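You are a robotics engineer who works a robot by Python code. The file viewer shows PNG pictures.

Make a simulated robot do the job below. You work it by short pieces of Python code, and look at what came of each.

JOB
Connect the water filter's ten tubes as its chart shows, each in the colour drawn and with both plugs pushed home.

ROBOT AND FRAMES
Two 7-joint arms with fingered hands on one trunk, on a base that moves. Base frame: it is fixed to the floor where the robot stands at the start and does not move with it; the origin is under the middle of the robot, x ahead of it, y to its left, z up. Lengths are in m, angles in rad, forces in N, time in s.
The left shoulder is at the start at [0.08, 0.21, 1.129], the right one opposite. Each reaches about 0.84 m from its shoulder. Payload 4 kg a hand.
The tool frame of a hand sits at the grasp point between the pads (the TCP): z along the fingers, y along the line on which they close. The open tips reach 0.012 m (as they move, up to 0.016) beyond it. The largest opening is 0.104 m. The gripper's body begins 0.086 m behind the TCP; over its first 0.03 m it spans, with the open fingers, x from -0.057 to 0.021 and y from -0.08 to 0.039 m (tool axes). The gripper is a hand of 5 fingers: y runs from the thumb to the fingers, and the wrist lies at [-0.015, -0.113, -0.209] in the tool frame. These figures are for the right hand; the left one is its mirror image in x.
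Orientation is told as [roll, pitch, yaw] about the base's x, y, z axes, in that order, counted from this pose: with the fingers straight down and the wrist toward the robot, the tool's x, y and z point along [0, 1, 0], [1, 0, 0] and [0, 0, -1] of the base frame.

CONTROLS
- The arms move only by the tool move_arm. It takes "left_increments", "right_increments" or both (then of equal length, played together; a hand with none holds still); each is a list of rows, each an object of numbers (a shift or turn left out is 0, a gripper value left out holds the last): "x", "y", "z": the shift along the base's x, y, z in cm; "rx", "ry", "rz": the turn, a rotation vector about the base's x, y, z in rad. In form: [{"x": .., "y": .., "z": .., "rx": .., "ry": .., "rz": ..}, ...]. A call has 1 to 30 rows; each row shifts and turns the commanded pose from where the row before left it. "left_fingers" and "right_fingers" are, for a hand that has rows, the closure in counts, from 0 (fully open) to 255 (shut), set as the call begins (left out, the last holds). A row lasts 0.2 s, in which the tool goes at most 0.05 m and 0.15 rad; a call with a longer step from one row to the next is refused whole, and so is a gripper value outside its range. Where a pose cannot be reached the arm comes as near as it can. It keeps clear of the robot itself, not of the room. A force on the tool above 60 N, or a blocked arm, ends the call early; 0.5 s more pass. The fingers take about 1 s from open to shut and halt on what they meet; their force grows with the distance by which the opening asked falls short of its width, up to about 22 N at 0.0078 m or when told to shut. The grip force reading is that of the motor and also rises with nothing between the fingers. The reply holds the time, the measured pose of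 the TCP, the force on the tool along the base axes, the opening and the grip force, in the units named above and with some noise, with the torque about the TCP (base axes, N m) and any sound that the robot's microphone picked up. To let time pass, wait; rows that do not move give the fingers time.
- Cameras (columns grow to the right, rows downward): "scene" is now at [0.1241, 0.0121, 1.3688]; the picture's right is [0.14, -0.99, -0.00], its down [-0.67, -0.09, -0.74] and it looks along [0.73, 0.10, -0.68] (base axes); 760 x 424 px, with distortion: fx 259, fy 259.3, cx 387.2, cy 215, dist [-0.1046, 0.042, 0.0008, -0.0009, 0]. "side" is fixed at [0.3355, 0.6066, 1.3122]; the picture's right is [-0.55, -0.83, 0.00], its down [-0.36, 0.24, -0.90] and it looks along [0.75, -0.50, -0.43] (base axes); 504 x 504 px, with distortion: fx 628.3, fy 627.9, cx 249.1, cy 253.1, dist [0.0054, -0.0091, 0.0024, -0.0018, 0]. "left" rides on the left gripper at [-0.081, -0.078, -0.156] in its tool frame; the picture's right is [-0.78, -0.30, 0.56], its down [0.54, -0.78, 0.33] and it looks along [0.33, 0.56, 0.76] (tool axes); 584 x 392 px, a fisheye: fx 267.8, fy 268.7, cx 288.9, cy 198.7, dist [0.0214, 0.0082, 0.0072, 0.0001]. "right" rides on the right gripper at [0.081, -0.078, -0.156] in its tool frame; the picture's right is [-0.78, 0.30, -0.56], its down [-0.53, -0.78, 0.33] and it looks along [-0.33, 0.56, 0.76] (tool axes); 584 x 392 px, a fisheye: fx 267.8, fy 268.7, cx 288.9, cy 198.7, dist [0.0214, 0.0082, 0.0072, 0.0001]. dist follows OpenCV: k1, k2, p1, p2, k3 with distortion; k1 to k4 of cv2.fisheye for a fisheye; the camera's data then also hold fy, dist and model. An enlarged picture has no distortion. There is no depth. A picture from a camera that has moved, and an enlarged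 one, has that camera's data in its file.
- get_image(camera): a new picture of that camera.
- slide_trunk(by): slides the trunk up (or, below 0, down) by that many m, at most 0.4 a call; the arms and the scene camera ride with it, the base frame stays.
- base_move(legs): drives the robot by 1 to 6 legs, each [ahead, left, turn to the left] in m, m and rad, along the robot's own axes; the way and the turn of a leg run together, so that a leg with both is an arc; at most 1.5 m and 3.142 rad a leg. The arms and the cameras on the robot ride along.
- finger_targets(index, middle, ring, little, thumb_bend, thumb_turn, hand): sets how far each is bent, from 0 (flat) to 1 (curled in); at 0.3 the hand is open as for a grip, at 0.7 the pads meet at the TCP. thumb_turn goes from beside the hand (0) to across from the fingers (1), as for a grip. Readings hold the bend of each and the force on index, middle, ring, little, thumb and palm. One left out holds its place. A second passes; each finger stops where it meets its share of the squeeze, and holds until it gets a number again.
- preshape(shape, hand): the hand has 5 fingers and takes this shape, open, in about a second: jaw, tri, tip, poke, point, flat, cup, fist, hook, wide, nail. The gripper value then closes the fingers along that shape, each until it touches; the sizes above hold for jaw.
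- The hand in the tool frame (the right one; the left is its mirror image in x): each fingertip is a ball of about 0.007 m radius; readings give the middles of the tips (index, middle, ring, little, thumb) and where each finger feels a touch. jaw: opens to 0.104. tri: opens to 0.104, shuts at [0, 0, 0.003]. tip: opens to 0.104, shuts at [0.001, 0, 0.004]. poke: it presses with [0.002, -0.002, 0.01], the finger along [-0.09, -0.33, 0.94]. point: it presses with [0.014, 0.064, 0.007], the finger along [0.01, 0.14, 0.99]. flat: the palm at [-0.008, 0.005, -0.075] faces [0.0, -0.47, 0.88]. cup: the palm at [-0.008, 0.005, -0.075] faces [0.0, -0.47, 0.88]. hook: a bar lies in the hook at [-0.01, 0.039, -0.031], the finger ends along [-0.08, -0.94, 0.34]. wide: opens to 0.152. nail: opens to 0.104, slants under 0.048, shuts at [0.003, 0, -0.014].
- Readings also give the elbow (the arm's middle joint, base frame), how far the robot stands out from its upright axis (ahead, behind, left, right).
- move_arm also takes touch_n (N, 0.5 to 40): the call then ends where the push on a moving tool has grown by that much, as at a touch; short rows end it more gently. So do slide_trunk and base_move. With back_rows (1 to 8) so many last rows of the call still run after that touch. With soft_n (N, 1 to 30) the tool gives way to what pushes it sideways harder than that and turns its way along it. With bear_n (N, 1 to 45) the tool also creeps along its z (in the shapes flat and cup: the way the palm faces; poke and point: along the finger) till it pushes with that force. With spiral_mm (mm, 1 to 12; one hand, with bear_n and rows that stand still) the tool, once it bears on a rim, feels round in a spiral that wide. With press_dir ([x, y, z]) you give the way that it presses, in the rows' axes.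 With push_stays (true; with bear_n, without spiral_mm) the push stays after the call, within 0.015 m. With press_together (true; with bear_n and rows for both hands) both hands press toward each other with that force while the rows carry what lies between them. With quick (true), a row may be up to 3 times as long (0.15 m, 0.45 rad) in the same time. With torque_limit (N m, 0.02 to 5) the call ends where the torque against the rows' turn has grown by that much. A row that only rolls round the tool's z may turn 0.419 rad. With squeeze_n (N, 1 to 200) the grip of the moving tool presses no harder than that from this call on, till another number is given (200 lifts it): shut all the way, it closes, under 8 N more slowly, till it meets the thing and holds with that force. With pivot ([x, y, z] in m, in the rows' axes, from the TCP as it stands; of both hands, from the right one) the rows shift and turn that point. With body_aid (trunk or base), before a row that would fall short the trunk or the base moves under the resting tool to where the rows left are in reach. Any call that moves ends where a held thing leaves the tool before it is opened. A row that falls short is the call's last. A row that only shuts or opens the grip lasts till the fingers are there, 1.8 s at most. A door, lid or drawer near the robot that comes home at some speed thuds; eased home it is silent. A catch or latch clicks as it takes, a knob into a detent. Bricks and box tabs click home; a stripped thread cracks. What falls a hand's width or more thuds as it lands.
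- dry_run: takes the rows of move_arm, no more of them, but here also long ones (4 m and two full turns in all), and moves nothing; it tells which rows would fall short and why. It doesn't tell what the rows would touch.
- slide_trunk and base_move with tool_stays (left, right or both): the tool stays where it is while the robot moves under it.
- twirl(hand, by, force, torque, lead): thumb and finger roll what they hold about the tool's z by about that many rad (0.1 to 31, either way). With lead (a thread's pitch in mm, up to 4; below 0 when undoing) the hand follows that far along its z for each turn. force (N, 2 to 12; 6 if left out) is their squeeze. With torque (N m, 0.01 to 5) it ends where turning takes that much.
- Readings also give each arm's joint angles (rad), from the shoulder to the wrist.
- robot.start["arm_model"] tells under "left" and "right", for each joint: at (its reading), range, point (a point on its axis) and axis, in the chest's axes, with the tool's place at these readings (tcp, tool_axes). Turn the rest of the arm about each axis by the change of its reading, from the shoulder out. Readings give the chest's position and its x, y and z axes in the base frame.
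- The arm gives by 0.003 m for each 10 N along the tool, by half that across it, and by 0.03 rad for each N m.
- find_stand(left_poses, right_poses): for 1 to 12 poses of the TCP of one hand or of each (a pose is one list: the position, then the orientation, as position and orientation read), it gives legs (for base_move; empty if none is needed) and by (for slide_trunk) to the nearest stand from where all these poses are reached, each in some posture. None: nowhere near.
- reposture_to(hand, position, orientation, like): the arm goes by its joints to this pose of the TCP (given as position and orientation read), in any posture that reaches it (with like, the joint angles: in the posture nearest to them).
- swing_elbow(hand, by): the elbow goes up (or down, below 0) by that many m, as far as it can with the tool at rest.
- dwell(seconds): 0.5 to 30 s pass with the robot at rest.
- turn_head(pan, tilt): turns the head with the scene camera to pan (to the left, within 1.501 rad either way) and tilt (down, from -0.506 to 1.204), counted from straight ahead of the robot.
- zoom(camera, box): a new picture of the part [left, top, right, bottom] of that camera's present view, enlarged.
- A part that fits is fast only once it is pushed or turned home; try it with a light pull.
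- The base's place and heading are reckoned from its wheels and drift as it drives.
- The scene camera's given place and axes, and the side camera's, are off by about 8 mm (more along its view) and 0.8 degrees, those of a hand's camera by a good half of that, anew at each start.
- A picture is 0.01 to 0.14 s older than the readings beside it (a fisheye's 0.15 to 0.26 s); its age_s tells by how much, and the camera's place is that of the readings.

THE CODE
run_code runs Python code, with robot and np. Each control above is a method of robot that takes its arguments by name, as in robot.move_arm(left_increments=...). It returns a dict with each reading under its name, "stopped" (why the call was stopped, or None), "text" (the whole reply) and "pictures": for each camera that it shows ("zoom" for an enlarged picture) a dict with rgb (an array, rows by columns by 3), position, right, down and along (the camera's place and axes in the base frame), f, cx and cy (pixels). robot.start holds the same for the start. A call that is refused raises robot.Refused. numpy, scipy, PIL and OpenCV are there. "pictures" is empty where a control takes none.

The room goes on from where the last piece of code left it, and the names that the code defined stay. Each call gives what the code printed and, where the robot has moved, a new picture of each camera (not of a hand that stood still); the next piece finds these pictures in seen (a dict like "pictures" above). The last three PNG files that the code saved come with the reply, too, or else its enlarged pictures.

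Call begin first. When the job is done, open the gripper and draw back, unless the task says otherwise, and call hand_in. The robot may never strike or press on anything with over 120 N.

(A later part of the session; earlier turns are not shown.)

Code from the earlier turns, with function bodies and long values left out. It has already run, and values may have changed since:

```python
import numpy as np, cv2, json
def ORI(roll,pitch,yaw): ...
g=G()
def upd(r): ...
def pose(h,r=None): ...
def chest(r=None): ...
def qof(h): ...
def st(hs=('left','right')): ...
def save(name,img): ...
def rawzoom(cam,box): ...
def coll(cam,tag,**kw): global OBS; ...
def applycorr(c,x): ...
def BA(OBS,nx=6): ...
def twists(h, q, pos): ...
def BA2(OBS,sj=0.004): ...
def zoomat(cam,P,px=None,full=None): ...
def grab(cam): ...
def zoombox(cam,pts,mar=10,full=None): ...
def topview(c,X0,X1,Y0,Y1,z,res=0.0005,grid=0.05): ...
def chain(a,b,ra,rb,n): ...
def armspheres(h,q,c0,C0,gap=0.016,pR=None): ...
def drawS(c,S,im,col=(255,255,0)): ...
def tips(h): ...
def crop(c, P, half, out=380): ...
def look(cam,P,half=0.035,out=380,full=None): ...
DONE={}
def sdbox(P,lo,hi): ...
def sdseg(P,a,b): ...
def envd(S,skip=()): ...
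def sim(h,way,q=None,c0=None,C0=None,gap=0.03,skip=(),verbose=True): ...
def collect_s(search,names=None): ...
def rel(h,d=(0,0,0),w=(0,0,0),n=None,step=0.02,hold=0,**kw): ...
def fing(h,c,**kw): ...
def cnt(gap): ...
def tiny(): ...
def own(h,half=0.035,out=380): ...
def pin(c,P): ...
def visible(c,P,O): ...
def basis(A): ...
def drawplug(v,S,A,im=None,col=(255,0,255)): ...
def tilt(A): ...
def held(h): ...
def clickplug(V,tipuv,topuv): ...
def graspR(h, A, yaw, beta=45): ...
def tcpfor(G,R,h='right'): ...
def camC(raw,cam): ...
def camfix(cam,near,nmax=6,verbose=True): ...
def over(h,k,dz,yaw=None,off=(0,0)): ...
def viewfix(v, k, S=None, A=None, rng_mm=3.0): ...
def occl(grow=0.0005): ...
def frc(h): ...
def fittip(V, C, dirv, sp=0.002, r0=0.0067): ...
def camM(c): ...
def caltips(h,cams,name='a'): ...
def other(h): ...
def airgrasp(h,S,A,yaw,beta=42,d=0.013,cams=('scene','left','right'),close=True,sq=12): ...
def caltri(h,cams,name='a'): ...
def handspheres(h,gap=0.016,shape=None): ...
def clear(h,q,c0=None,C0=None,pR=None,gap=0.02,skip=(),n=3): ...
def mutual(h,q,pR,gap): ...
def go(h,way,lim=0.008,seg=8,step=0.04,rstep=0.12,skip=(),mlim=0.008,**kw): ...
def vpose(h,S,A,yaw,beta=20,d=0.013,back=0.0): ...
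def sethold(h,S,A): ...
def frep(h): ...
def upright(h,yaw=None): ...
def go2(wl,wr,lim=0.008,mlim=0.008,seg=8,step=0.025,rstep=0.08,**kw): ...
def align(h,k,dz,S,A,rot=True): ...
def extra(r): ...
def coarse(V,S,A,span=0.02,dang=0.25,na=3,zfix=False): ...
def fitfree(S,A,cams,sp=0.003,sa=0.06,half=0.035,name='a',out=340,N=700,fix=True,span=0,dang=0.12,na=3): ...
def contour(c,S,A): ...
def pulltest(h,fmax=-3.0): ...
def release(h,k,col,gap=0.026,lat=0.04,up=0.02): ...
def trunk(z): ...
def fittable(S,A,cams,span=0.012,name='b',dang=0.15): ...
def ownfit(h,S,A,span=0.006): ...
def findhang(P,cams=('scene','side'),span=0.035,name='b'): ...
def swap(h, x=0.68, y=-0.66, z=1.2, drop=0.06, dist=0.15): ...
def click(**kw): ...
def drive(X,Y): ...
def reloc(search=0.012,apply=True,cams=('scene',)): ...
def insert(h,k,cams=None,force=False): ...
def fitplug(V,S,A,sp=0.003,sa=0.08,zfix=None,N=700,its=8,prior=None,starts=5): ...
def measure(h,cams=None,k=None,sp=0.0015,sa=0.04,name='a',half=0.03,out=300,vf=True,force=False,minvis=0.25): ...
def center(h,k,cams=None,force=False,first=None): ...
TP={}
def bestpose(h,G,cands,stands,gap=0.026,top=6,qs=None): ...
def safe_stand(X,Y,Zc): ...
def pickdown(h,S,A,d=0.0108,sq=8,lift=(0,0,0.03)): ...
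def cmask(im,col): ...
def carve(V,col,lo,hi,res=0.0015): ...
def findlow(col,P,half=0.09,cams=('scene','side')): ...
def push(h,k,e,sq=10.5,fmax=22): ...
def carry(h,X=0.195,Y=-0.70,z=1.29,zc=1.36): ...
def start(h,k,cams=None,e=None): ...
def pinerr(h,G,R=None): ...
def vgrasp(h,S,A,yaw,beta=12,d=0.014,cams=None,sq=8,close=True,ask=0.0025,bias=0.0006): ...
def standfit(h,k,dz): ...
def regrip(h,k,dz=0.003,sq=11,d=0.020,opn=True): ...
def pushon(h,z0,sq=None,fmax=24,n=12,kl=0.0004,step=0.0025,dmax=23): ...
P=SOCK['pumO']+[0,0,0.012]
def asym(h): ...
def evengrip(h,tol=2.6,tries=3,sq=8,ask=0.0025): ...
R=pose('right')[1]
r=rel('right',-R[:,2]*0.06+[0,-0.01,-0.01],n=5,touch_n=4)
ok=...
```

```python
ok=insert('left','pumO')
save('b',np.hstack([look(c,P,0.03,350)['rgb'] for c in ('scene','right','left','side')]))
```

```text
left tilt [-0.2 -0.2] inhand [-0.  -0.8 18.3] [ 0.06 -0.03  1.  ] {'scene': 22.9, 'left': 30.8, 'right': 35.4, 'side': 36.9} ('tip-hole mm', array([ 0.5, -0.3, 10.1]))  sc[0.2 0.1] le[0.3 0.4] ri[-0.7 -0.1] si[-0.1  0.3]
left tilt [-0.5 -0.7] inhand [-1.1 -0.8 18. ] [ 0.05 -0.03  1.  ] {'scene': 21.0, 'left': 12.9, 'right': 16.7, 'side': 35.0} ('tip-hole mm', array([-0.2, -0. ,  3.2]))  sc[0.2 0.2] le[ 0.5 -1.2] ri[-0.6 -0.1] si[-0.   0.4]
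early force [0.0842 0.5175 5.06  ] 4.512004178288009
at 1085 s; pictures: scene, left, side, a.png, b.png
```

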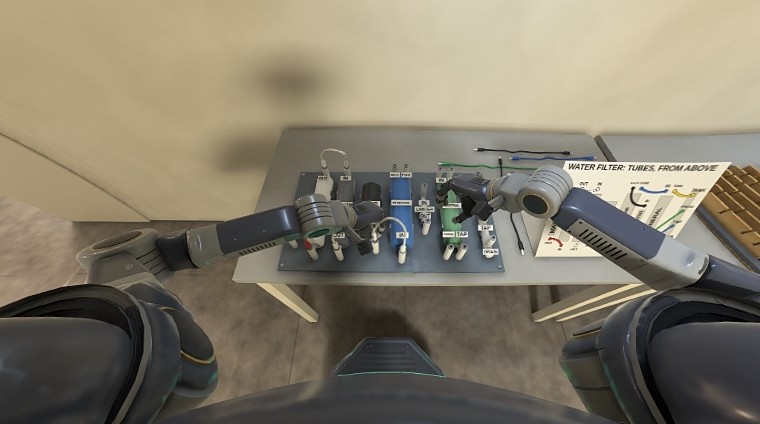

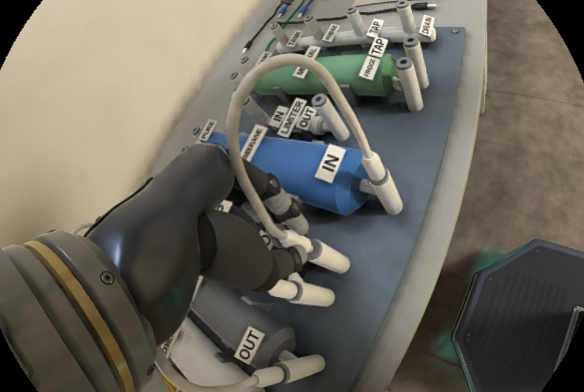

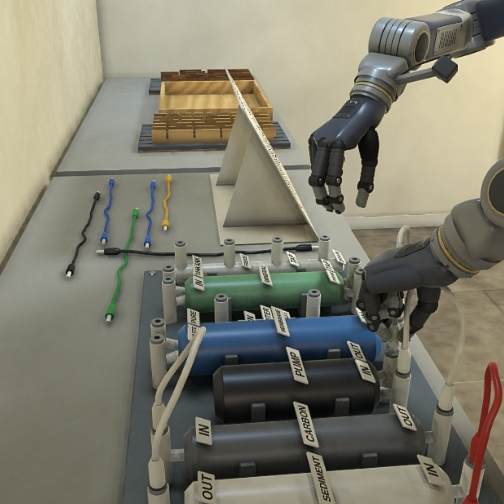

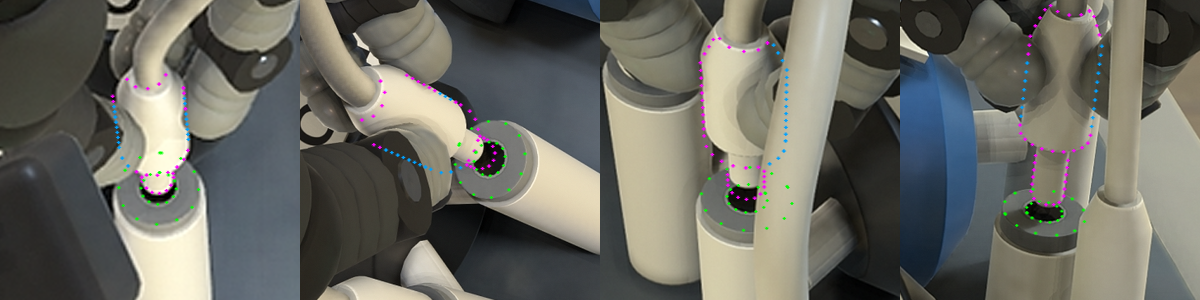

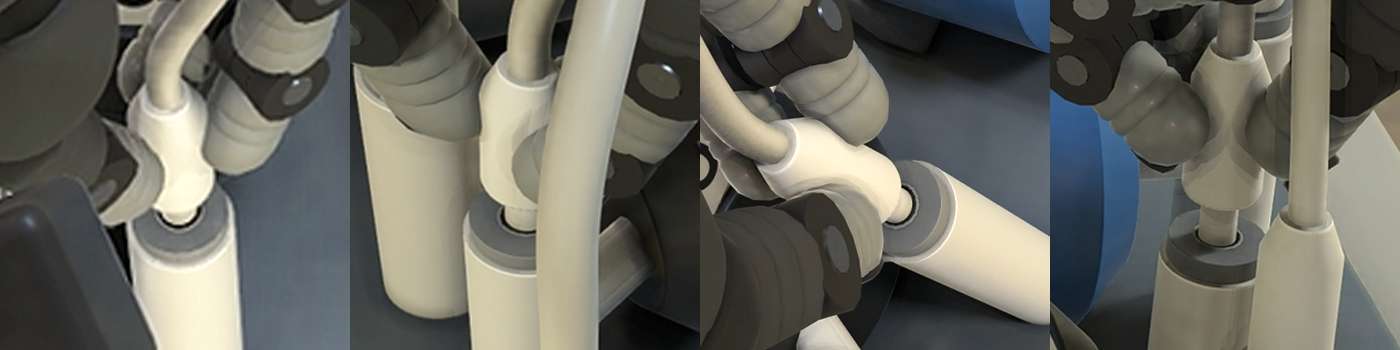

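```python
print(g.r['left_finger forces'],g.r['left_touch'])
fing('left',255,squeeze_n=10.5);frep('left')
ok=pushon('left',g.z0,fmax=26)
save('b',np.hstack([look(c,P,0.03,350)['rgb'] for c in ('scene','right','left','side')]))
```

```text
[4.9, 4.1, 0.0, 0.1, 7.6, 0.0] [[-0.0047, 0.0057, 0.0041], [0.0052, 0.0054, 0.0023], None, None, [0.0003, -0.0048, 0.0022]]
  gap 0.0062 grip 10.2 [5.7, 5.5, 9.8] [[-0.0087, 0.008, 0.004], [0.0078, 0.0081, 0.0029], [-0.0001, -0.0103, 0.002]] [0.69, 0.7, 1.0, 1.0, 0.67, 1.0]
  push 9.2:3.6(1,-0) 9.3:5.5(0,1) 11.1:8.6(-0,0) 12.2:11.7(-1,1) 13.9:13.9(-1,2) 17.0:11.5(0,-0) SNAP [ 0.  -0.3 11.5]
  gap 0.0075 grip 10.5 [7.3, 6.9, 10.8] [[-0.0087, 0.0079, 0.0034], [0.0078, 0.0081, 0.0029], [-0.0007, -0.0103, 0.0022]] [0.7, 0.7, 1.0, 1.0, 0.66, 1.0]
at 1090 s; pictures: scene, left, side, b.png
```

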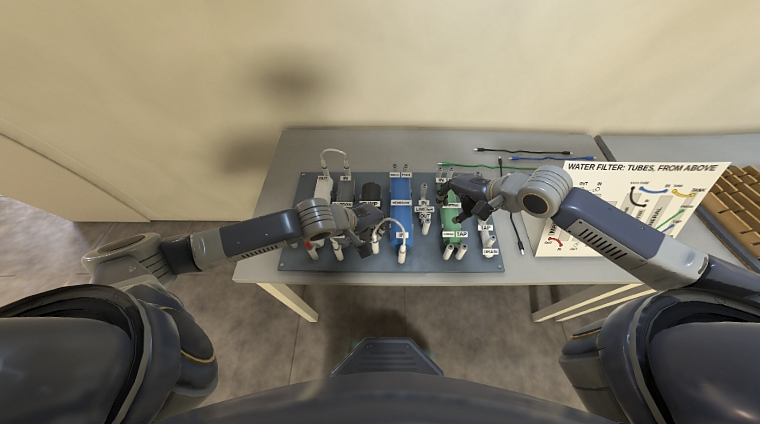

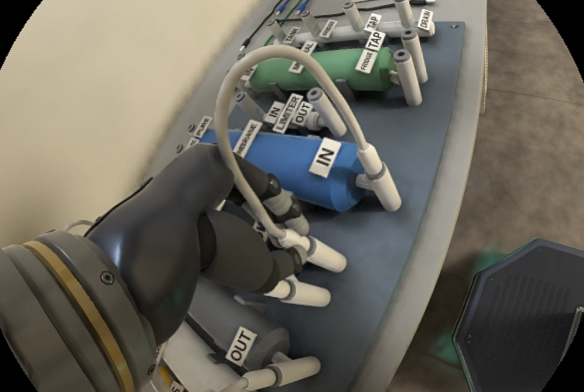

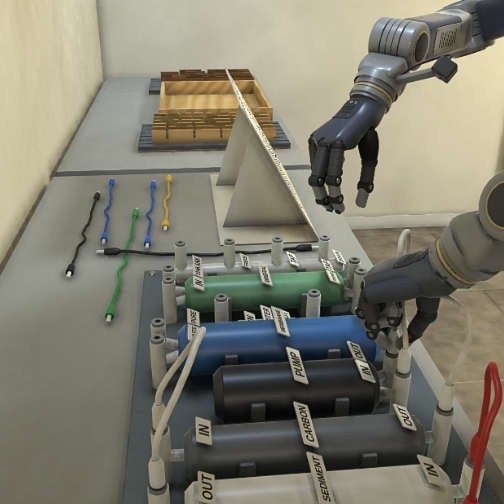

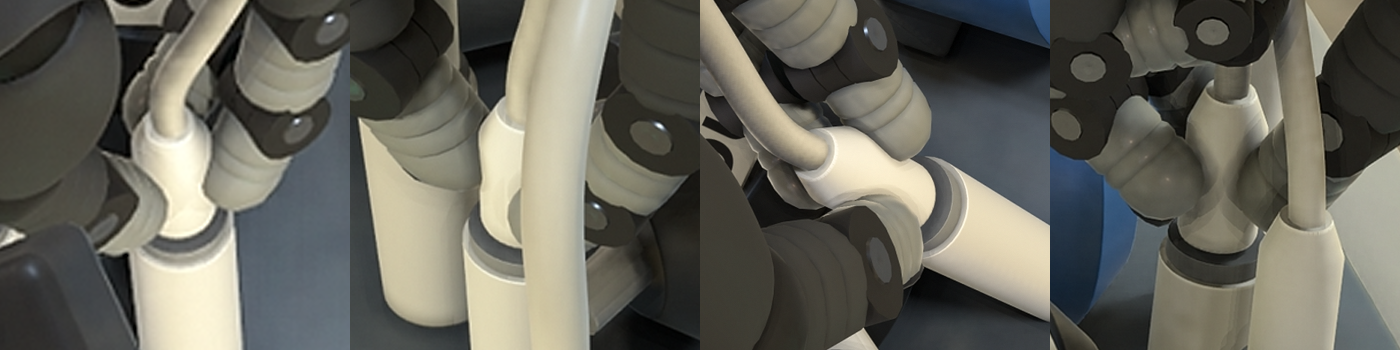

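```python
ok=release('left','pumO','white',lat=0.018,up=0.035);print(ok)
if ok:
    p=pose('left')[0];ok=go('left',[(p+[0.025,0.01,0.04],None),(p+[0.04,0.03,0.17],None)],step=0.012,touch_n=4)
    if ok: go2(([0.50,-0.50,1.18],ORI(-10,0,-20)),([0.46,-0.84,1.18],ORI(10,0,20)),step=0.04)
v=look('scene',np.array([0.46,-0.55,0.92]),0.2,700);v2=look('side',np.array([0.46,-0.55,0.92]),0.16,700);save('a',np.hstack([v['rgb'],v2['rgb']]));print(DONE);st()
```

```text
pull: F [ 0.1 -2.2 -3.3] z 0.9016 z0 0.9016
  open [0.0, 0.1, 0.0, 0.0, 0.0, 0.0] [-0.4 -0.8  0.1]
True
{'carI': 'white', 'sedO': 'white', 'pumI': 'white', 'carO': 'white', 'sedI': 'red', 'mainO': 'red', 'memI': 'white', 'pumO': 'white'}
L [ 0.499  -0.4998  1.1779] [ -9.8   0.1 -20. ] F [ 0.5  0.8 -0.6] gap 0.0272 grip 0.1 q [ 1.06  1.66 -1.25  1.92  1.55 -1.21  0.62] elb [ 0.24 -0.17  1.31]
R [ 0.4601 -0.8399  1.1811] [ 9.9  0.1 20. ] F [ 0.2 -0.1 -0.8] gap 0.0339 grip 0.1 q [ 1.24  1.65 -1.21  2.03  1.64 -1.22  0.56] elb [ 0.19 -1.15  1.3 ]
at 1106 s; pictures: scene, right, left, side, a.png
```

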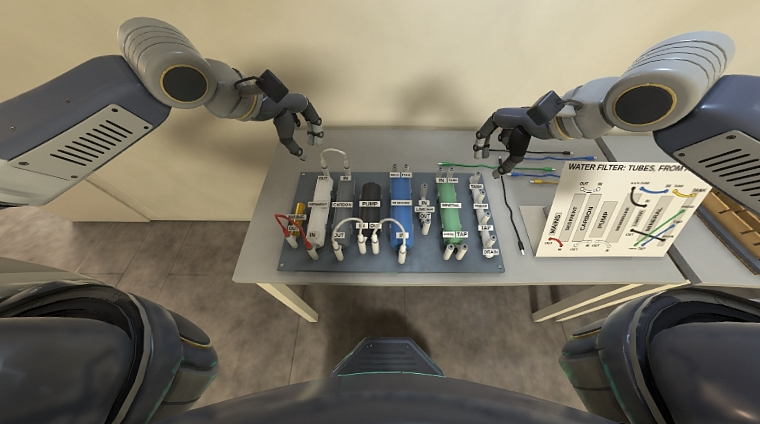

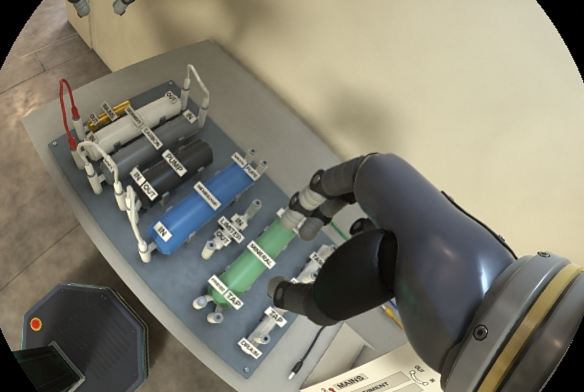

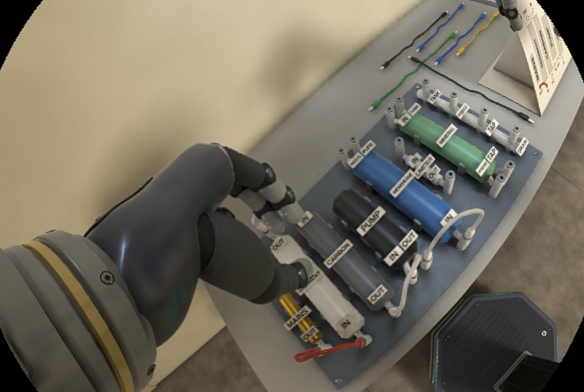

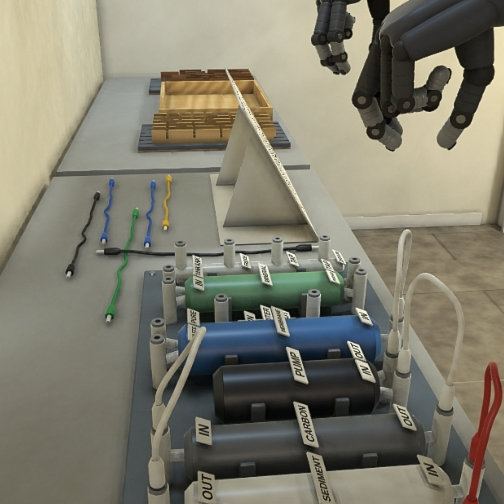

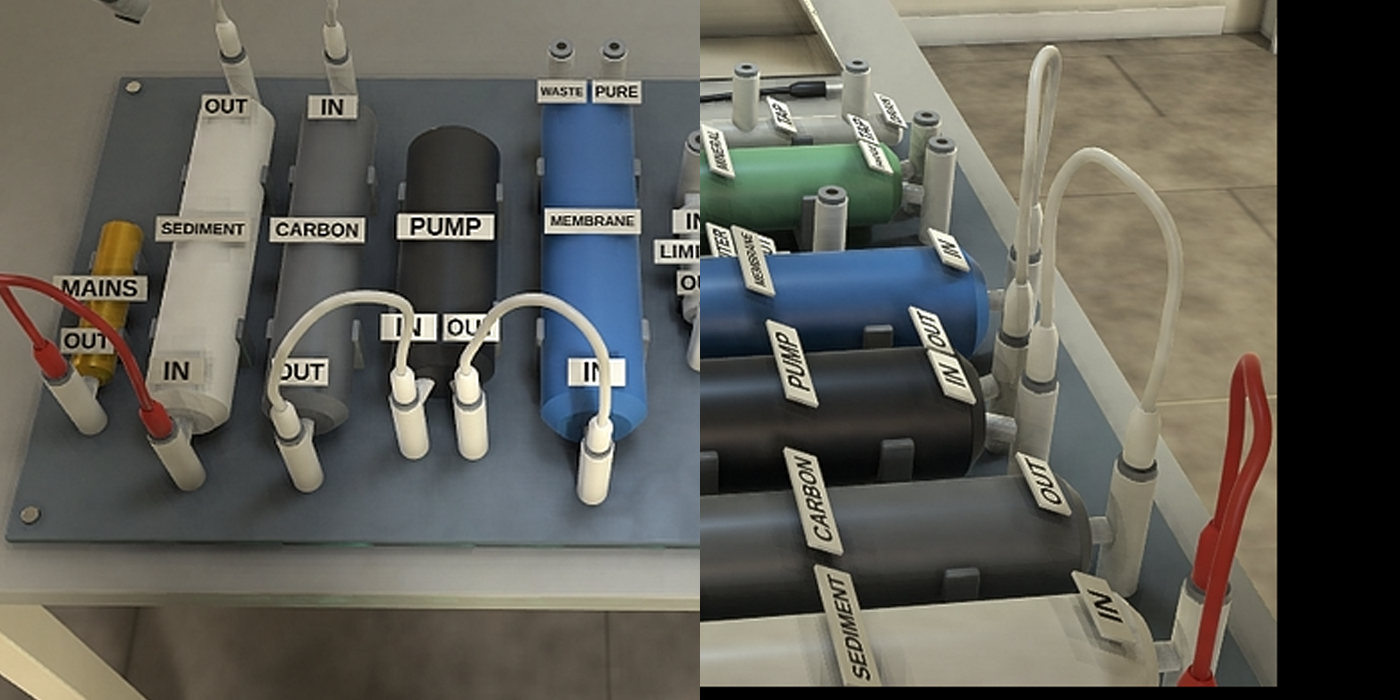

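```python
for k in ('grn','k1','b2','b1','yel'): print(k,TP[k])
R=ORI(0,0,0)
for sd in ([0.23,-0.85,1.27],[0.23,-0.95,1.27]):
    sd=np.array(sd);S,A=TP['grn'];G=S-A*0.0108;print(sd)
    sim('left',[([0.72,-0.75,1.15],R),(tcpfor(G+[0,0,0.1],R,'left'),R),(tcpfor(G,R,'left'),R),([0.88,-0.59,0.82],R)],q=qof('left'),c0=sd,C0=np.eye(3))
for k in ('b2','b1'):
    S,A=TP[k];print(k)
    bestpose('left',S-A*0.0108,[(r,0,y) for r in (0,-5,-10,-15) for y in (0,-10,-20)],[np.array([0.22,y,z]) for y in (-0.9,-1.0,-1.1) for z in (1.2,1.3)],qs=[[0.1,1.4,-2.0,1.2,0.6,-1.0,1.4],[0.3,1.0,-2.0,1.2,0.4,-1.0,1.4]],top=4)
```

```text
grn (array([ 0.8088, -0.8568,  0.8089]), array([0.0423, 0.999 , 0.0153]))
k1 (array([ 0.8892, -1.0087,  0.8094]), array([0.0169, 0.9998, 0.0106]))
b2 (array([ 0.7601, -1.1116,  0.8097]), array([0.0074, 0.9999, 0.0129]))
b1 (array([ 0.8433, -1.1393,  0.8093]), array([-0.0412,  0.9973,  0.0603]))
yel (array([ 0.7266, -1.1901,  0.8102]), array([0.0209, 0.9998, 0.0067]))
[ 0.23 -0.85  1.27]
l [ 0.72 -0.75  1.15] ok [ 0.66  1.88 -1.46  1.86  1.29 -1.38  1.27] elb [ 0.52 -0.45  1.36] [('tips-sock', 0.254), ('tips-cart', 0.266), ('hand-wall', 0.27)]
l [ 0.811 -0.867  0.912] ok [ 0.11  1.39 -1.89  1.22  0.82 -1.04  1.45] elb [ 0.6  -0.59  1.22] [('hand-sock', 0.058), ('tips-sock', 0.059), ('hand-cart', 0.083)]
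l [ 0.811 -0.867  0.812] ok [ 0.03  1.2  -1.97  0.99  0.68 -0.86  1.53] elb [ 0.59 -0.61  1.17] [('tips-plate', 0.01), ('hand-plate', 0.01), ('hand-table', 0.015)]
l [ 0.88 -0.59  0.82] ok [ 0.56  1.31 -2.15  0.9   1.15 -0.41  0.83] elb [ 0.55 -0.47  1.2 ] [('hand-plate', 0.014), ('tips-plate', 0.014), ('hand-table', 0.015)]
[ 0.23 -0.95  1.27]
l [ 0.72 -0.75  1.15] ok [ 1.    1.8  -1.38  1.91  1.32 -1.3   0.99] elb [ 0.45 -0.48  1.33] [('tips-sock', 0.254), ('tips-cart', 0.266), ('hand-wall', 0.27)]
l [ 0.811 -0.867  0.912] ok [ 0.44  1.34 -1.84  1.4   0.72 -1.    1.31] elb [ 0.56 -0.6   1.21] [('hand-sock', 0.058), ('tips-sock', 0.059), ('hand-cart', 0.083)]
l [ 0.811 -0.867  0.812] ok [ 0.38  1.14 -1.93  1.18  0.55 -0.83  1.38] elb [ 0.56 -0.62  1.15] [('tips-plate', 0.01), ('hand-plate', 0.01), ('hand-table', 0.015)]
l [ 0.88 -0.59  0.82] ok [ 0.72  1.24 -2.    0.74  1.55 -0.4   0.16] elb [ 0.51 -0.54  1.18] [('hand-plate', 0.014), ('tips-plate', 0.014), ('hand-table', 0.015)]
b2
((0.076, 'hand', 'sock'), (-15, 0, -20), array([ 0.22, -1.  ,  1.2 ]), array([ 0.05,  1.28, -1.87,  1.13,  0.89, -0.62,  1.23]))
((0.076, 'hand', 'sock'), (-15, 0, -20), array([ 0.22, -1.  ,  1.3 ]), array([-0.07,  1.11, -1.96,  0.84,  0.83, -0.4 ,  1.28]))
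((0.076, 'arm', 'chart'), (-15, 0, -20), array([ 0.22, -1.1 ,  1.2 ]), array([ 0.34,  1.35, -2.01,  1.34,  0.92, -0.51,  1.19]))
((0.076, 'hand', 'sock'), (-15, 0, -20), array([ 0.22, -1.1 ,  1.3 ]), array([ 0.23,  1.17, -2.13,  1.06,  0.75, -0.31,  1.33]))
b1
((0.108, 'arm', 'sock'), (-15, 0, -20), array([ 0.22, -1.1 ,  1.2 ]), array([ 0.11,  1.33, -1.95,  0.87,  1.47, -0.45,  0.65]))
((0.105, 'arm', 'sock'), (-15, 0, -20), array([ 0.22, -1.  ,  1.2 ]), array([-0.21,  1.26, -1.76,  0.56,  1.41, -0.53,  0.64]))
((0.105, 'arm', 'sock'), (-15, 0, -20), array([ 0.22, -1.1 ,  1.2 ]), array([ 0.13,  1.26, -1.8 ,  0.87,  1.33, -0.52,  0.62]))
((0.104, 'arm', 'chart'), (-10, 0, -20), array([ 0.22, -1.  ,  1.2 ]), array([-0.25,  1.27, -1.75,  0.55,  1.29, -0.59,  0.72]))
at 1106 s; pictures: none, as the robot has not moved
```

```python
go2(([0.50,-0.50,1.20],ORI(-5,0,-10)),([0.40,-0.86,1.22],ORI(10,0,20)),step=0.04)
if safe_stand(0.23,-0.90,chest()[0][2]):
    drive(0.23,-0.90);reloc(0.016)
S,A=TP['grn'];S,A=fittable(S,A,['scene','side','left'],span=0.005,name='b');TP['grn']=(S,A)
def yawof(A): return -np.degrees(np.arctan2(A[0],A[1]))
R=ORI(0,0,yawof(A));G=S-A*0.0108
fing('left',cnt(0.026))
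print(go('left',[(tcpfor(G+[0,0,0.15],R,'left'),R),(tcpfor(G+[0,0,0.02],R,'left'),R)],lim=0.005));st()
```

```text
robot [ 0.2247 -0.9015  0.    ] -0.51
reloc n 9 shift mm [ 2.1 -1.5] deg -0.12 res 0.15
table plug [ 0.8086 -0.8565  0.8092] moved [-0.2  0.3  0.2] [0.047 0.999 0.007] [47.0, 55.9, 50.9]
True
L [ 0.8099 -0.8668  0.8321] [-0.1  0.  -2.5] F [ 0.5  0.2 -0.4] gap 0.0272 grip 0.1 q [ 0.29  1.1  -1.83  1.15  0.52 -0.88  1.33] elb [ 0.56 -0.6   1.15]
R [ 0.5942 -1.1146  1.2179] [10.  -0.2 19.5] F [-0.2  0.6 -0.3] gap 0.0339 grip 0.0 q [ 1.43  1.68 -0.98  2.14  1.85 -1.35  0.52] elb [ 0.33 -1.42  1.31]
at 1115 s; pictures: scene, right, left, side, b.png
```

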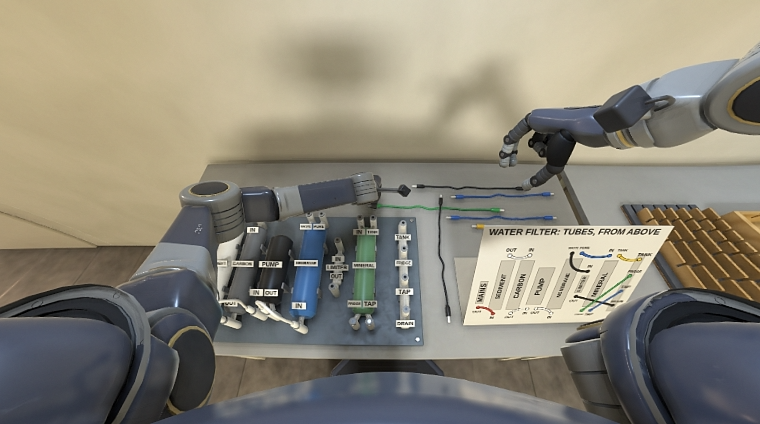

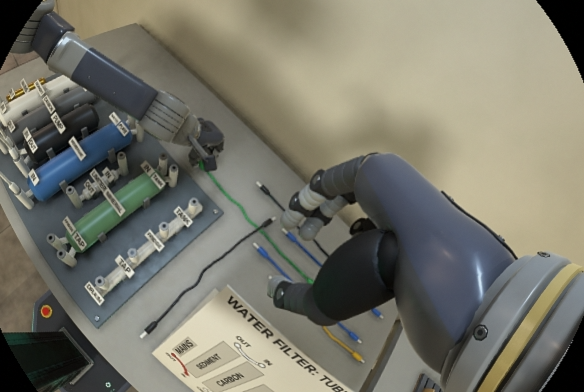

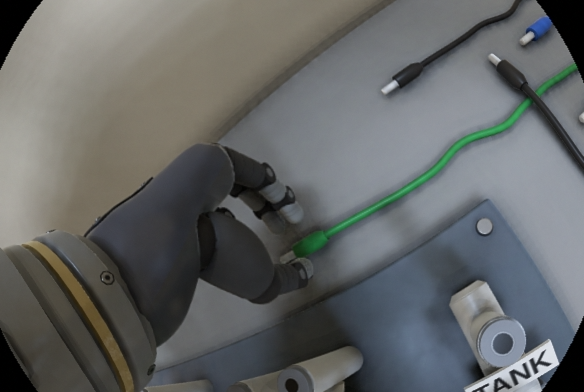

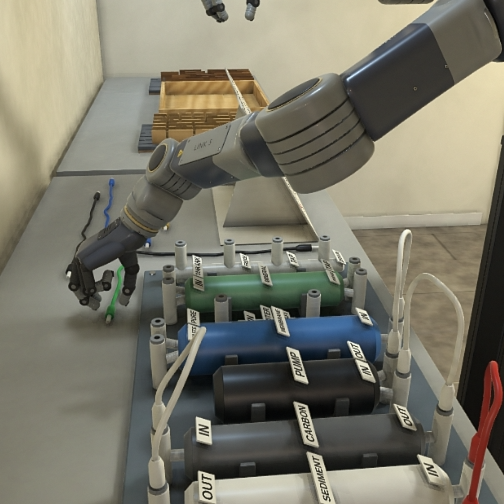

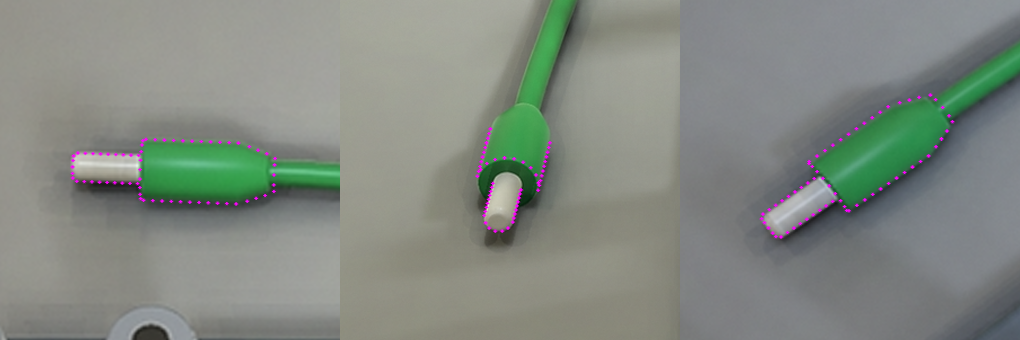

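```python
S,A=TP['grn']
ok=pickdown('left',S,A,sq=8,lift=(0.005,0,0.015))
if ok:
    R=ORI(0,0,0)
    ok=go('left',[([0.86,-0.76,0.83],R),([0.88,-0.68,0.828],R),([0.88,-0.585,0.826],R)],step=0.025,lim=0.003);frep('left')
    if ok:
        r=rel('left',[0,0,-0.016],n=8,touch_n=2.0);fing('left',cnt(0.026));rel('left',[0,0,0.04],n=3)
        go('left',([0.82,-0.62,1.10],R),step=0.04)
save('b',look('scene',np.array([0.83,-0.9,0.81]),0.38,900)['rgb'])
```

```text
own fit moved [ 2.  -0.6  0. ] [53.1]
  G-pinch in tool mm [-0.6  1.  18.9]
STOP stopped in row 7 (left hand): the force on the tool changed by as much as was asked; the commanded pose now lies on the row's line, as far along as the tool got
  touch [ 0.8116 -0.8676  0.8139] [0.0, 0.1, 0.1, 0.1, 0.0, 0.0]
  pinch z 0.8095
  gap 0.01 grip 7.7 [2.8, 3.1, 5.9] [[-0.0089, 0.0099, 0.0037], [0.0087, 0.01, 0.0021], [0.0003, -0.0135, 0.0039]] [0.68, 0.68, 0.96, 0.97, 0.65, 1.0]
  gap 0.0089 grip 7.7 [3.7, 3.5, 7.1] [[-0.0089, 0.0099, 0.0037], [0.0082, 0.0106, 0.0043], [0.0003, -0.0135, 0.0039]] [0.68, 0.68, 1.0, 1.0, 0.66, 1.0]
  gap 0.0089 grip 8.1 [3.5, 3.6, 7.1] [[-0.0089, 0.0099, 0.0037], [0.0082, 0.0106, 0.0043], [0.0003, -0.0135, 0.0039]] [0.68, 0.68, 1.0, 1.0, 0.66, 1.0]
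STOP stopped in row 8 (left hand): the force on the tool changed by as much as was asked; the commanded pose now lies on the row's line, as far along as the tool got
at 1133 s; pictures: scene, left, side, a.png, b.png
```

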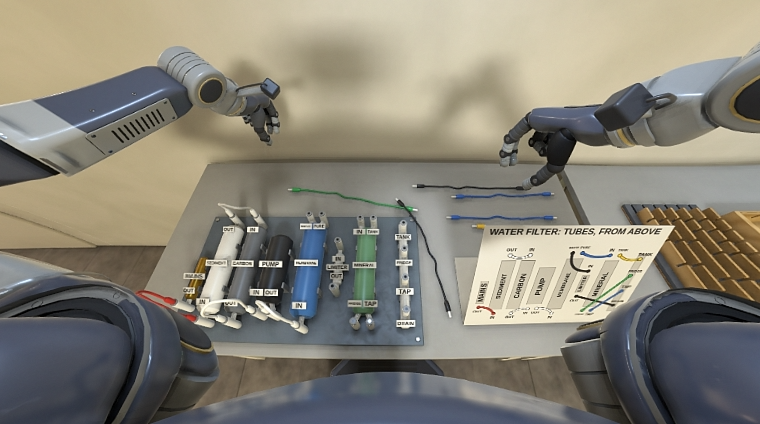

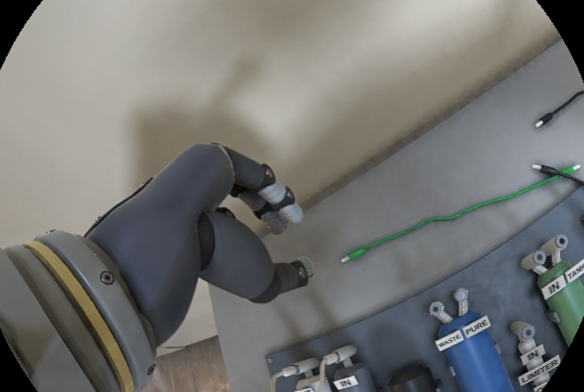

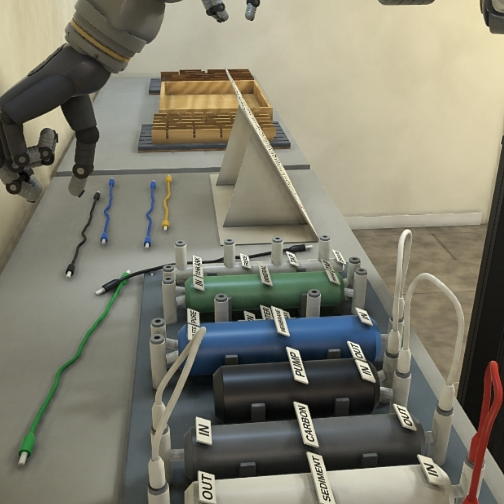

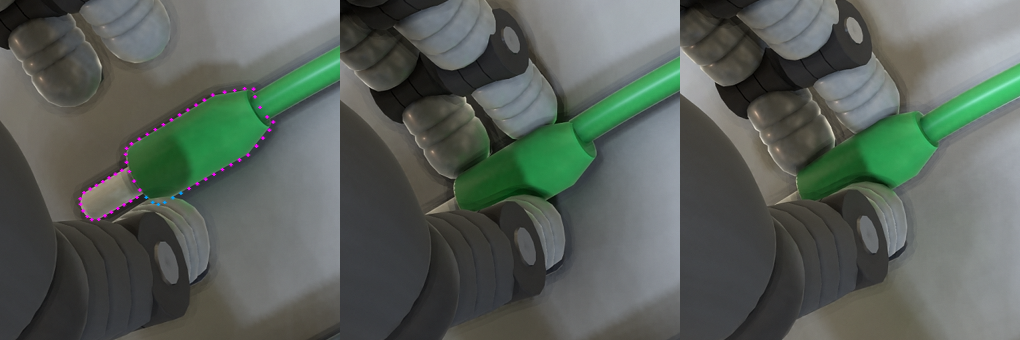

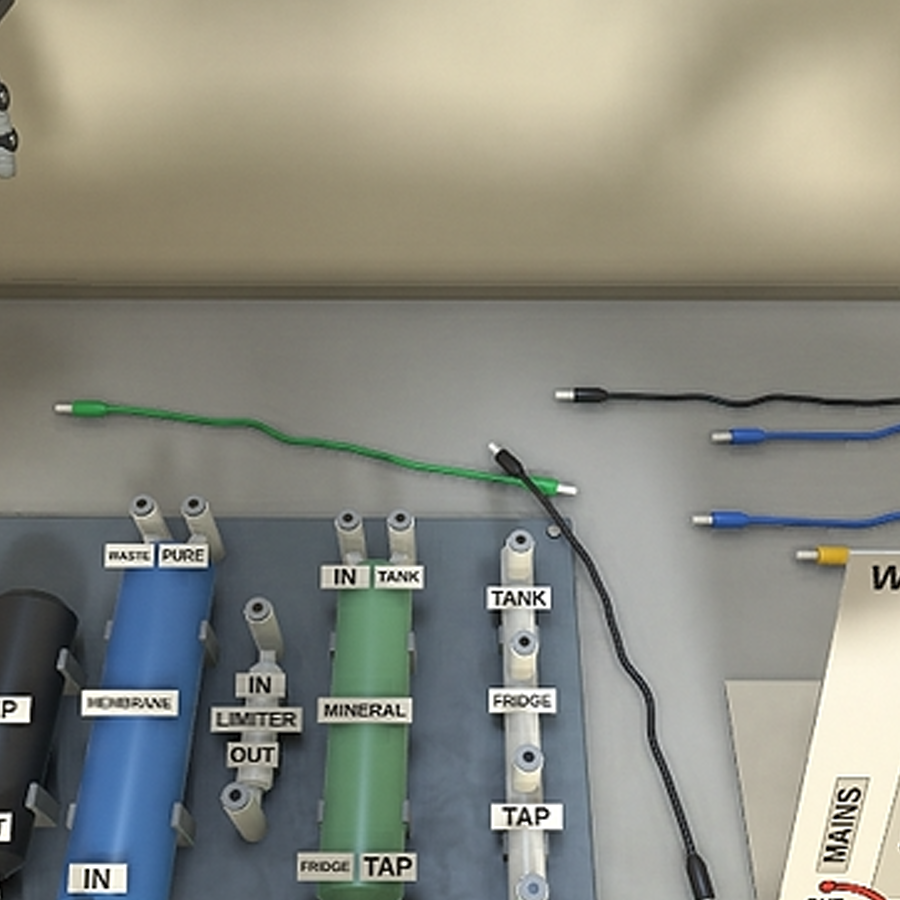

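```python
S,A=TP['b2']
for o in [(0,0,0),(-5,0,0),(-8,0,0),(-12,0,0)]:
    bestpose('left',S-A*0.0108,[o],[np.array([0.22,y,z]) for y in (-0.9,-1.0,-1.1) for z in (1.22,1.3)],qs=[[0.1,1.4,-2.0,1.2,0.6,-1.0,1.4],[0.3,1.0,-2.0,1.2,0.4,-1.0,1.4]],top=2)
R=ORI(-5,0,0);G=S-A*0.0108
for sd in ([0.22,-0.98,1.29],):
    sd=np.array(sd)
    sim('left',[([0.78,-0.85,1.12],R),(tcpfor(G+[0.01,0.10,0.12],R,'left'),R),(tcpfor(G+[0,0,0.03],R,'left'),R),(tcpfor(G,R,'left'),R),(tcpfor(G+[0.01,0.06,0.12],R,'left'),R),([0.78,-0.98,1.15],R),([0.76,-0.92,1.30],R)],q=qof('left'),c0=sd,C0=np.eye(3))
```

```text
((0.017, 'arm', 'chart'), (0, 0, 0), array([ 0.22, -1.  ,  1.22]), array([-0.21,  1.13, -1.6 ,  0.96,  0.55, -1.15,  1.45]))
((0.016, 'arm', 'chart'), (0, 0, 0), array([ 0.22, -1.1 ,  1.22]), array([ 0.15,  1.13, -1.75,  1.27,  0.52, -1.13,  1.46]))
((0.022, 'arm', 'chart'), (-5, 0, 0), array([ 0.22, -1.  ,  1.22]), array([-0.16,  1.24, -1.82,  1.02,  0.7 , -1.01,  1.62]))
((0.022, 'arm', 'chart'), (-5, 0, 0), array([ 0.22, -1.  ,  1.3 ]), array([-0.25,  0.99, -1.62,  0.78,  0.45, -0.9 ,  1.54]))
((0.027, 'arm', 'chart'), (-8, 0, 0), array([ 0.22, -1.  ,  1.3 ]), array([-0.22,  1.08, -1.85,  0.81,  0.59, -0.81,  1.69]))
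((0.027, 'arm', 'chart'), (-8, 0, 0), array([ 0.22, -1.1 ,  1.3 ]), array([ 0.14,  1.09, -1.99,  1.11,  0.47, -0.78,  1.72]))
((0.035, 'arm', 'chart'), (-12, 0, 0), array([ 0.22, -1.  ,  1.3 ]), array([-0.17,  1.06, -1.85,  0.85,  0.54, -0.75,  1.74]))
((0.035, 'arm', 'chart'), (-12, 0, 0), array([ 0.22, -1.1 ,  1.3 ]), array([ 0.19,  1.08, -1.99,  1.13,  0.43, -0.72,  1.75]))
l [ 0.78 -0.85  1.12] ok [ 0.71  1.77 -1.63  1.66  1.24 -1.09  1.12] elb [ 0.51 -0.56  1.35] [('hand-wall', 0.187), ('tips-wall', 0.193), ('tips-sock', 0.221)]
l [ 0.772 -1.021  0.932] ok [ 0.12  1.39 -1.9   1.32  0.77 -1.03  1.59] elb [ 0.59 -0.71  1.24] [('hand-chart', 0.084), ('tips-sock', 0.085), ('tips-cart', 0.086)]
l [ 0.762 -1.121  0.842] ok [-0.29  1.19 -1.88  0.83  0.73 -0.91  1.65] elb [ 0.57 -0.83  1.18] [('arm-chart', 0.008), ('hand-chart', 0.023), ('hand-table', 0.045)]
l [ 0.762 -1.121  0.812] ok [-0.34  1.13 -1.88  0.73  0.71 -0.84  1.66] elb [ 0.56 -0.84  1.17] [('hand-table', 0.015), ('arm-chart', 0.016), ('hand-chart', 0.029)]
l [ 0.772 -1.061  0.932] ok [-0.01  1.37 -1.86  1.22  0.79 -1.05  1.59] elb [ 0.59 -0.75  1.24] [('arm-chart', 0.015), ('hand-chart', 0.031), ('hand-table', 0.035)]
l [ 0.78 -0.98  1.15] ok [ 0.31  1.78 -1.57  1.48  1.2  -1.29  1.29] elb [ 0.57 -0.66  1.35] [('arm-chart', 0.075), ('hand-chart', 0.093), ('tips-cart', 0.12)]
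l [ 0.76 -0.92  1.3 ] ok [ 0.49  2.03 -1.28  1.42  1.48 -1.5   1.04] elb [ 0.53 -0.63  1.42] [('hand-wall', 0.212), ('tips-wall', 0.219), ('hand-chart', 0.226)]
at 1133 s; pictures: none, as the robot has not moved
```

```python
for o in [(-4,0,-12),(-4,2,-15),(-6,2,-12)]:
  for sd in ([0.22,-0.98,1.29],[0.22,-1.03,1.25]):
    sd=np.array(sd);R=ORI(*o);print(o,sd)
    sim('left',[([0.78,-0.85,1.12],R),(tcpfor(G+[0.01,0.10,0.10],R,'left'),R),(tcpfor(G+[0,0,0.02],R,'left'),R),(tcpfor(G,R,'left'),R)],q=qof('left'),c0=sd,C0=np.eye(3))
```

```text
(-4, 0, -12) [ 0.22 -0.98  1.29]
l [ 0.78 -0.85  1.12] ok [ 0.75  1.74 -1.6   1.63  1.34 -1.    0.82] elb [ 0.5  -0.55  1.34] [('hand-wall', 0.187), ('tips-wall', 0.193), ('tips-sock', 0.221)]
l [ 0.773 -1.022  0.912] ok [ 0.17  1.32 -1.89  1.3   0.75 -0.88  1.35] elb [ 0.58 -0.7   1.22] [('hand-chart', 0.069), ('tips-sock', 0.071), ('hand-sock', 0.071)]
l [ 0.763 -1.122  0.832] ok [-0.23  1.15 -1.85  0.84  0.7  -0.78  1.42] elb [ 0.57 -0.81  1.17] [('arm-chart', 0.026), ('hand-table', 0.035), ('hand-chart', 0.04)]
l [ 0.763 -1.122  0.812] ok [-0.27  1.11 -1.85  0.77  0.69 -0.73  1.42] elb [ 0.56 -0.82  1.16] [('hand-table', 0.015), ('arm-chart', 0.03), ('hand-chart', 0.043)]
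(-4, 0, -12) [ 0.22 -1.03  1.25]
l [ 0.78 -0.85  1.12] ok [ 0.88  1.8  -1.51  1.61  1.5  -1.04  0.63] elb [ 0.47 -0.58  1.32] [('hand-wall', 0.187), ('tips-sock', 0.193), ('tips-wall', 0.194)]
l [ 0.773 -1.022  0.912] ok [ 0.35  1.41 -1.87  1.46  0.82 -0.9   1.27] elb [ 0.57 -0.7   1.21] [('hand-chart', 0.069), ('tips-sock', 0.071), ('hand-sock', 0.071)]
l [ 0.763 -1.122  0.832] ok [-0.01  1.23 -1.87  1.12  0.69 -0.86  1.42] elb [ 0.58 -0.8   1.16] [('arm-chart', 0.026), ('hand-table', 0.035), ('hand-chart', 0.04)]
l [ 0.763 -1.122  0.812] ok [-0.03  1.19 -1.89  1.07  0.66 -0.82  1.43] elb [ 0.58 -0.81  1.15] [('hand-table', 0.015), ('arm-chart', 0.03), ('hand-chart', 0.043)]
(-4, 2, -15) [ 0.22 -0.98  1.29]
l [ 0.78 -0.85  1.12] ok [ 0.74  1.74 -1.59  1.59  1.41 -1.02  0.71] elb [ 0.5  -0.56  1.34] [('hand-wall', 0.186), ('tips-wall', 0.193), ('tips-sock', 0.221)]
l [ 0.773 -1.022  0.912] ok [ 0.17  1.33 -1.88  1.27  0.84 -0.84  1.23] elb [ 0.58 -0.7   1.23] [('tips-sock', 0.071), ('hand-sock', 0.071), ('tips-cart', 0.072)]
l [ 0.763 -1.122  0.832] ok [-0.23  1.16 -1.85  0.81  0.8  -0.74  1.3 ] elb [ 0.57 -0.81  1.18] [('arm-chart', 0.031), ('hand-table', 0.037), ('hand-chart', 0.049)]
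l [ 0.763 -1.122  0.812] ok [-0.26  1.12 -1.85  0.74  0.8  -0.7   1.29] elb [ 0.57 -0.82  1.17] [('hand-table', 0.017), ('arm-chart', 0.035), ('hand-chart', 0.052)]
(-4, 2, -15) [ 0.22 -1.03  1.25]
l [ 0.78 -0.85  1.12] ok [ 0.87  1.79 -1.5   1.56  1.56 -1.07  0.53] elb [ 0.47 -0.58  1.31] [('hand-wall', 0.187), ('tips-sock', 0.193), ('tips-wall', 0.194)]
l [ 0.773 -1.022  0.912] ok [ 0.35  1.43 -1.87  1.43  0.92 -0.87  1.16] elb [ 0.57 -0.7   1.21] [('tips-sock', 0.071), ('hand-sock', 0.071), ('tips-cart', 0.072)]
l [ 0.763 -1.122  0.832] ok [-0.01  1.24 -1.87  1.1   0.78 -0.82  1.3 ] elb [ 0.58 -0.8   1.16] [('arm-chart', 0.031), ('hand-table', 0.037), ('hand-chart', 0.049)]
l [ 0.763 -1.122  0.812] ok [-0.02  1.2  -1.89  1.05  0.75 -0.78  1.31] elb [ 0.58 -0.81  1.15] [('hand-table', 0.017), ('arm-chart', 0.036), ('hand-chart', 0.052)]
(-6, 2, -12) [ 0.22 -0.98  1.29]
l [ 0.78 -0.85  1.12] ok [ 0.75  1.73 -1.59  1.6   1.41 -1.02  0.77] elb [ 0.5  -0.55  1.34] [('hand-wall', 0.187), ('tips-wall', 0.193), ('tips-sock', 0.221)]
l [ 0.773 -1.022  0.912] ok [ 0.18  1.33 -1.88  1.28  0.83 -0.85  1.3 ] elb [ 0.58 -0.7   1.22] [('hand-sock', 0.071), ('tips-sock', 0.072), ('tips-cart', 0.073)]
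l [ 0.763 -1.122  0.832] ok [-0.22  1.16 -1.84  0.83  0.78 -0.75  1.37] elb [ 0.57 -0.81  1.18] [('arm-chart', 0.032), ('hand-table', 0.036), ('hand-chart', 0.049)]
l [ 0.763 -1.122  0.812] ok [-0.25  1.12 -1.84  0.76  0.77 -0.7   1.37] elb [ 0.57 -0.82  1.17] [('hand-table', 0.016), ('arm-chart', 0.036), ('hand-chart', 0.052)]
(-6, 2, -12) [ 0.22 -1.03  1.25]
l [ 0.78 -0.85  1.12] ok [ 0.87  1.78 -1.5   1.57  1.55 -1.07  0.59] elb [ 0.47 -0.58  1.31] [('hand-wall', 0.187), ('tips-sock', 0.193), ('tips-wall', 0.194)]
l [ 0.773 -1.022  0.912] ok [ 0.36  1.42 -1.87  1.44  0.9  -0.87  1.22] elb [ 0.57 -0.7   1.21] [('hand-sock', 0.071), ('tips-sock', 0.072), ('tips-cart', 0.073)]
l [ 0.763 -1.122  0.832] ok [ 0.    1.24 -1.87  1.11  0.76 -0.83  1.37] elb [ 0.58 -0.8   1.16] [('arm-chart', 0.032), ('hand-table', 0.036), ('hand-chart', 0.049)]
l [ 0.763 -1.122  0.812] ok [-0.01  1.2  -1.88  1.06  0.74 -0.79  1.38] elb [ 0.58 -0.8   1.15] [('hand-table', 0.016), ('arm-chart', 0.036), ('hand-chart', 0.052)]
at 1133 s; pictures: none, as the robot has not moved
```

```python
R=ORI(-4,0,-12)
go('left',([0.78,-0.73,1.12],R),step=0.04)
if safe_stand(0.22,-1.02,chest()[0][2]):
    drive(0.22,-1.02);reloc(0.016)
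S,A=TP['b2'];S,A=fittable(S,A,['scene','side','left'],span=0.005,name='b');TP['b2']=(S,A);G=S-A*0.0108
ok=go('left',(tcpfor(G+[0.01,0.10,0.10],R,'left'),R),step=0.03)
if ok: ok=go('left',(tcpfor(G+[0,0,0.02],R,'left'),R),step=0.015,seg=4,lim=0.012)
print(ok,clear('left',qof('left')));st()
```

```text
robot [ 0.2199 -1.0226  0.    ] -0.22
reloc n 11 shift mm [-0.1  0.8] deg 0.0 res 0.17
table plug [ 0.7601 -1.1113  0.8097] moved [-0.   0.3  0.7] [0.004 1.    0.017] [47.5, 55.0, 51.7]
True [(0.024, 'arm', 'chart'), (0.037, 'hand', 'table'), (0.039, 'hand', 'chart')]
L [ 0.7634 -1.1229  0.8313] [ -4.2  -0.1 -12. ] F [ 0.2 -0.7  0.7] gap 0.0267 grip 0.1 q [-0.05  1.13 -1.84  1.02  0.6  -0.81  1.42] elb [ 0.57 -0.81  1.16]
R [ 0.5879 -1.2284  1.2182] [ 9.9  0.  19.9] F [0.2 0.5 1. ] gap 0.0339 grip 0.0 q [ 1.44  1.68 -0.99  2.14  1.84 -1.33  0.52] elb [ 0.32 -1.53  1.31]
at 1142 s; pictures: scene, right, left, side, b.png
```

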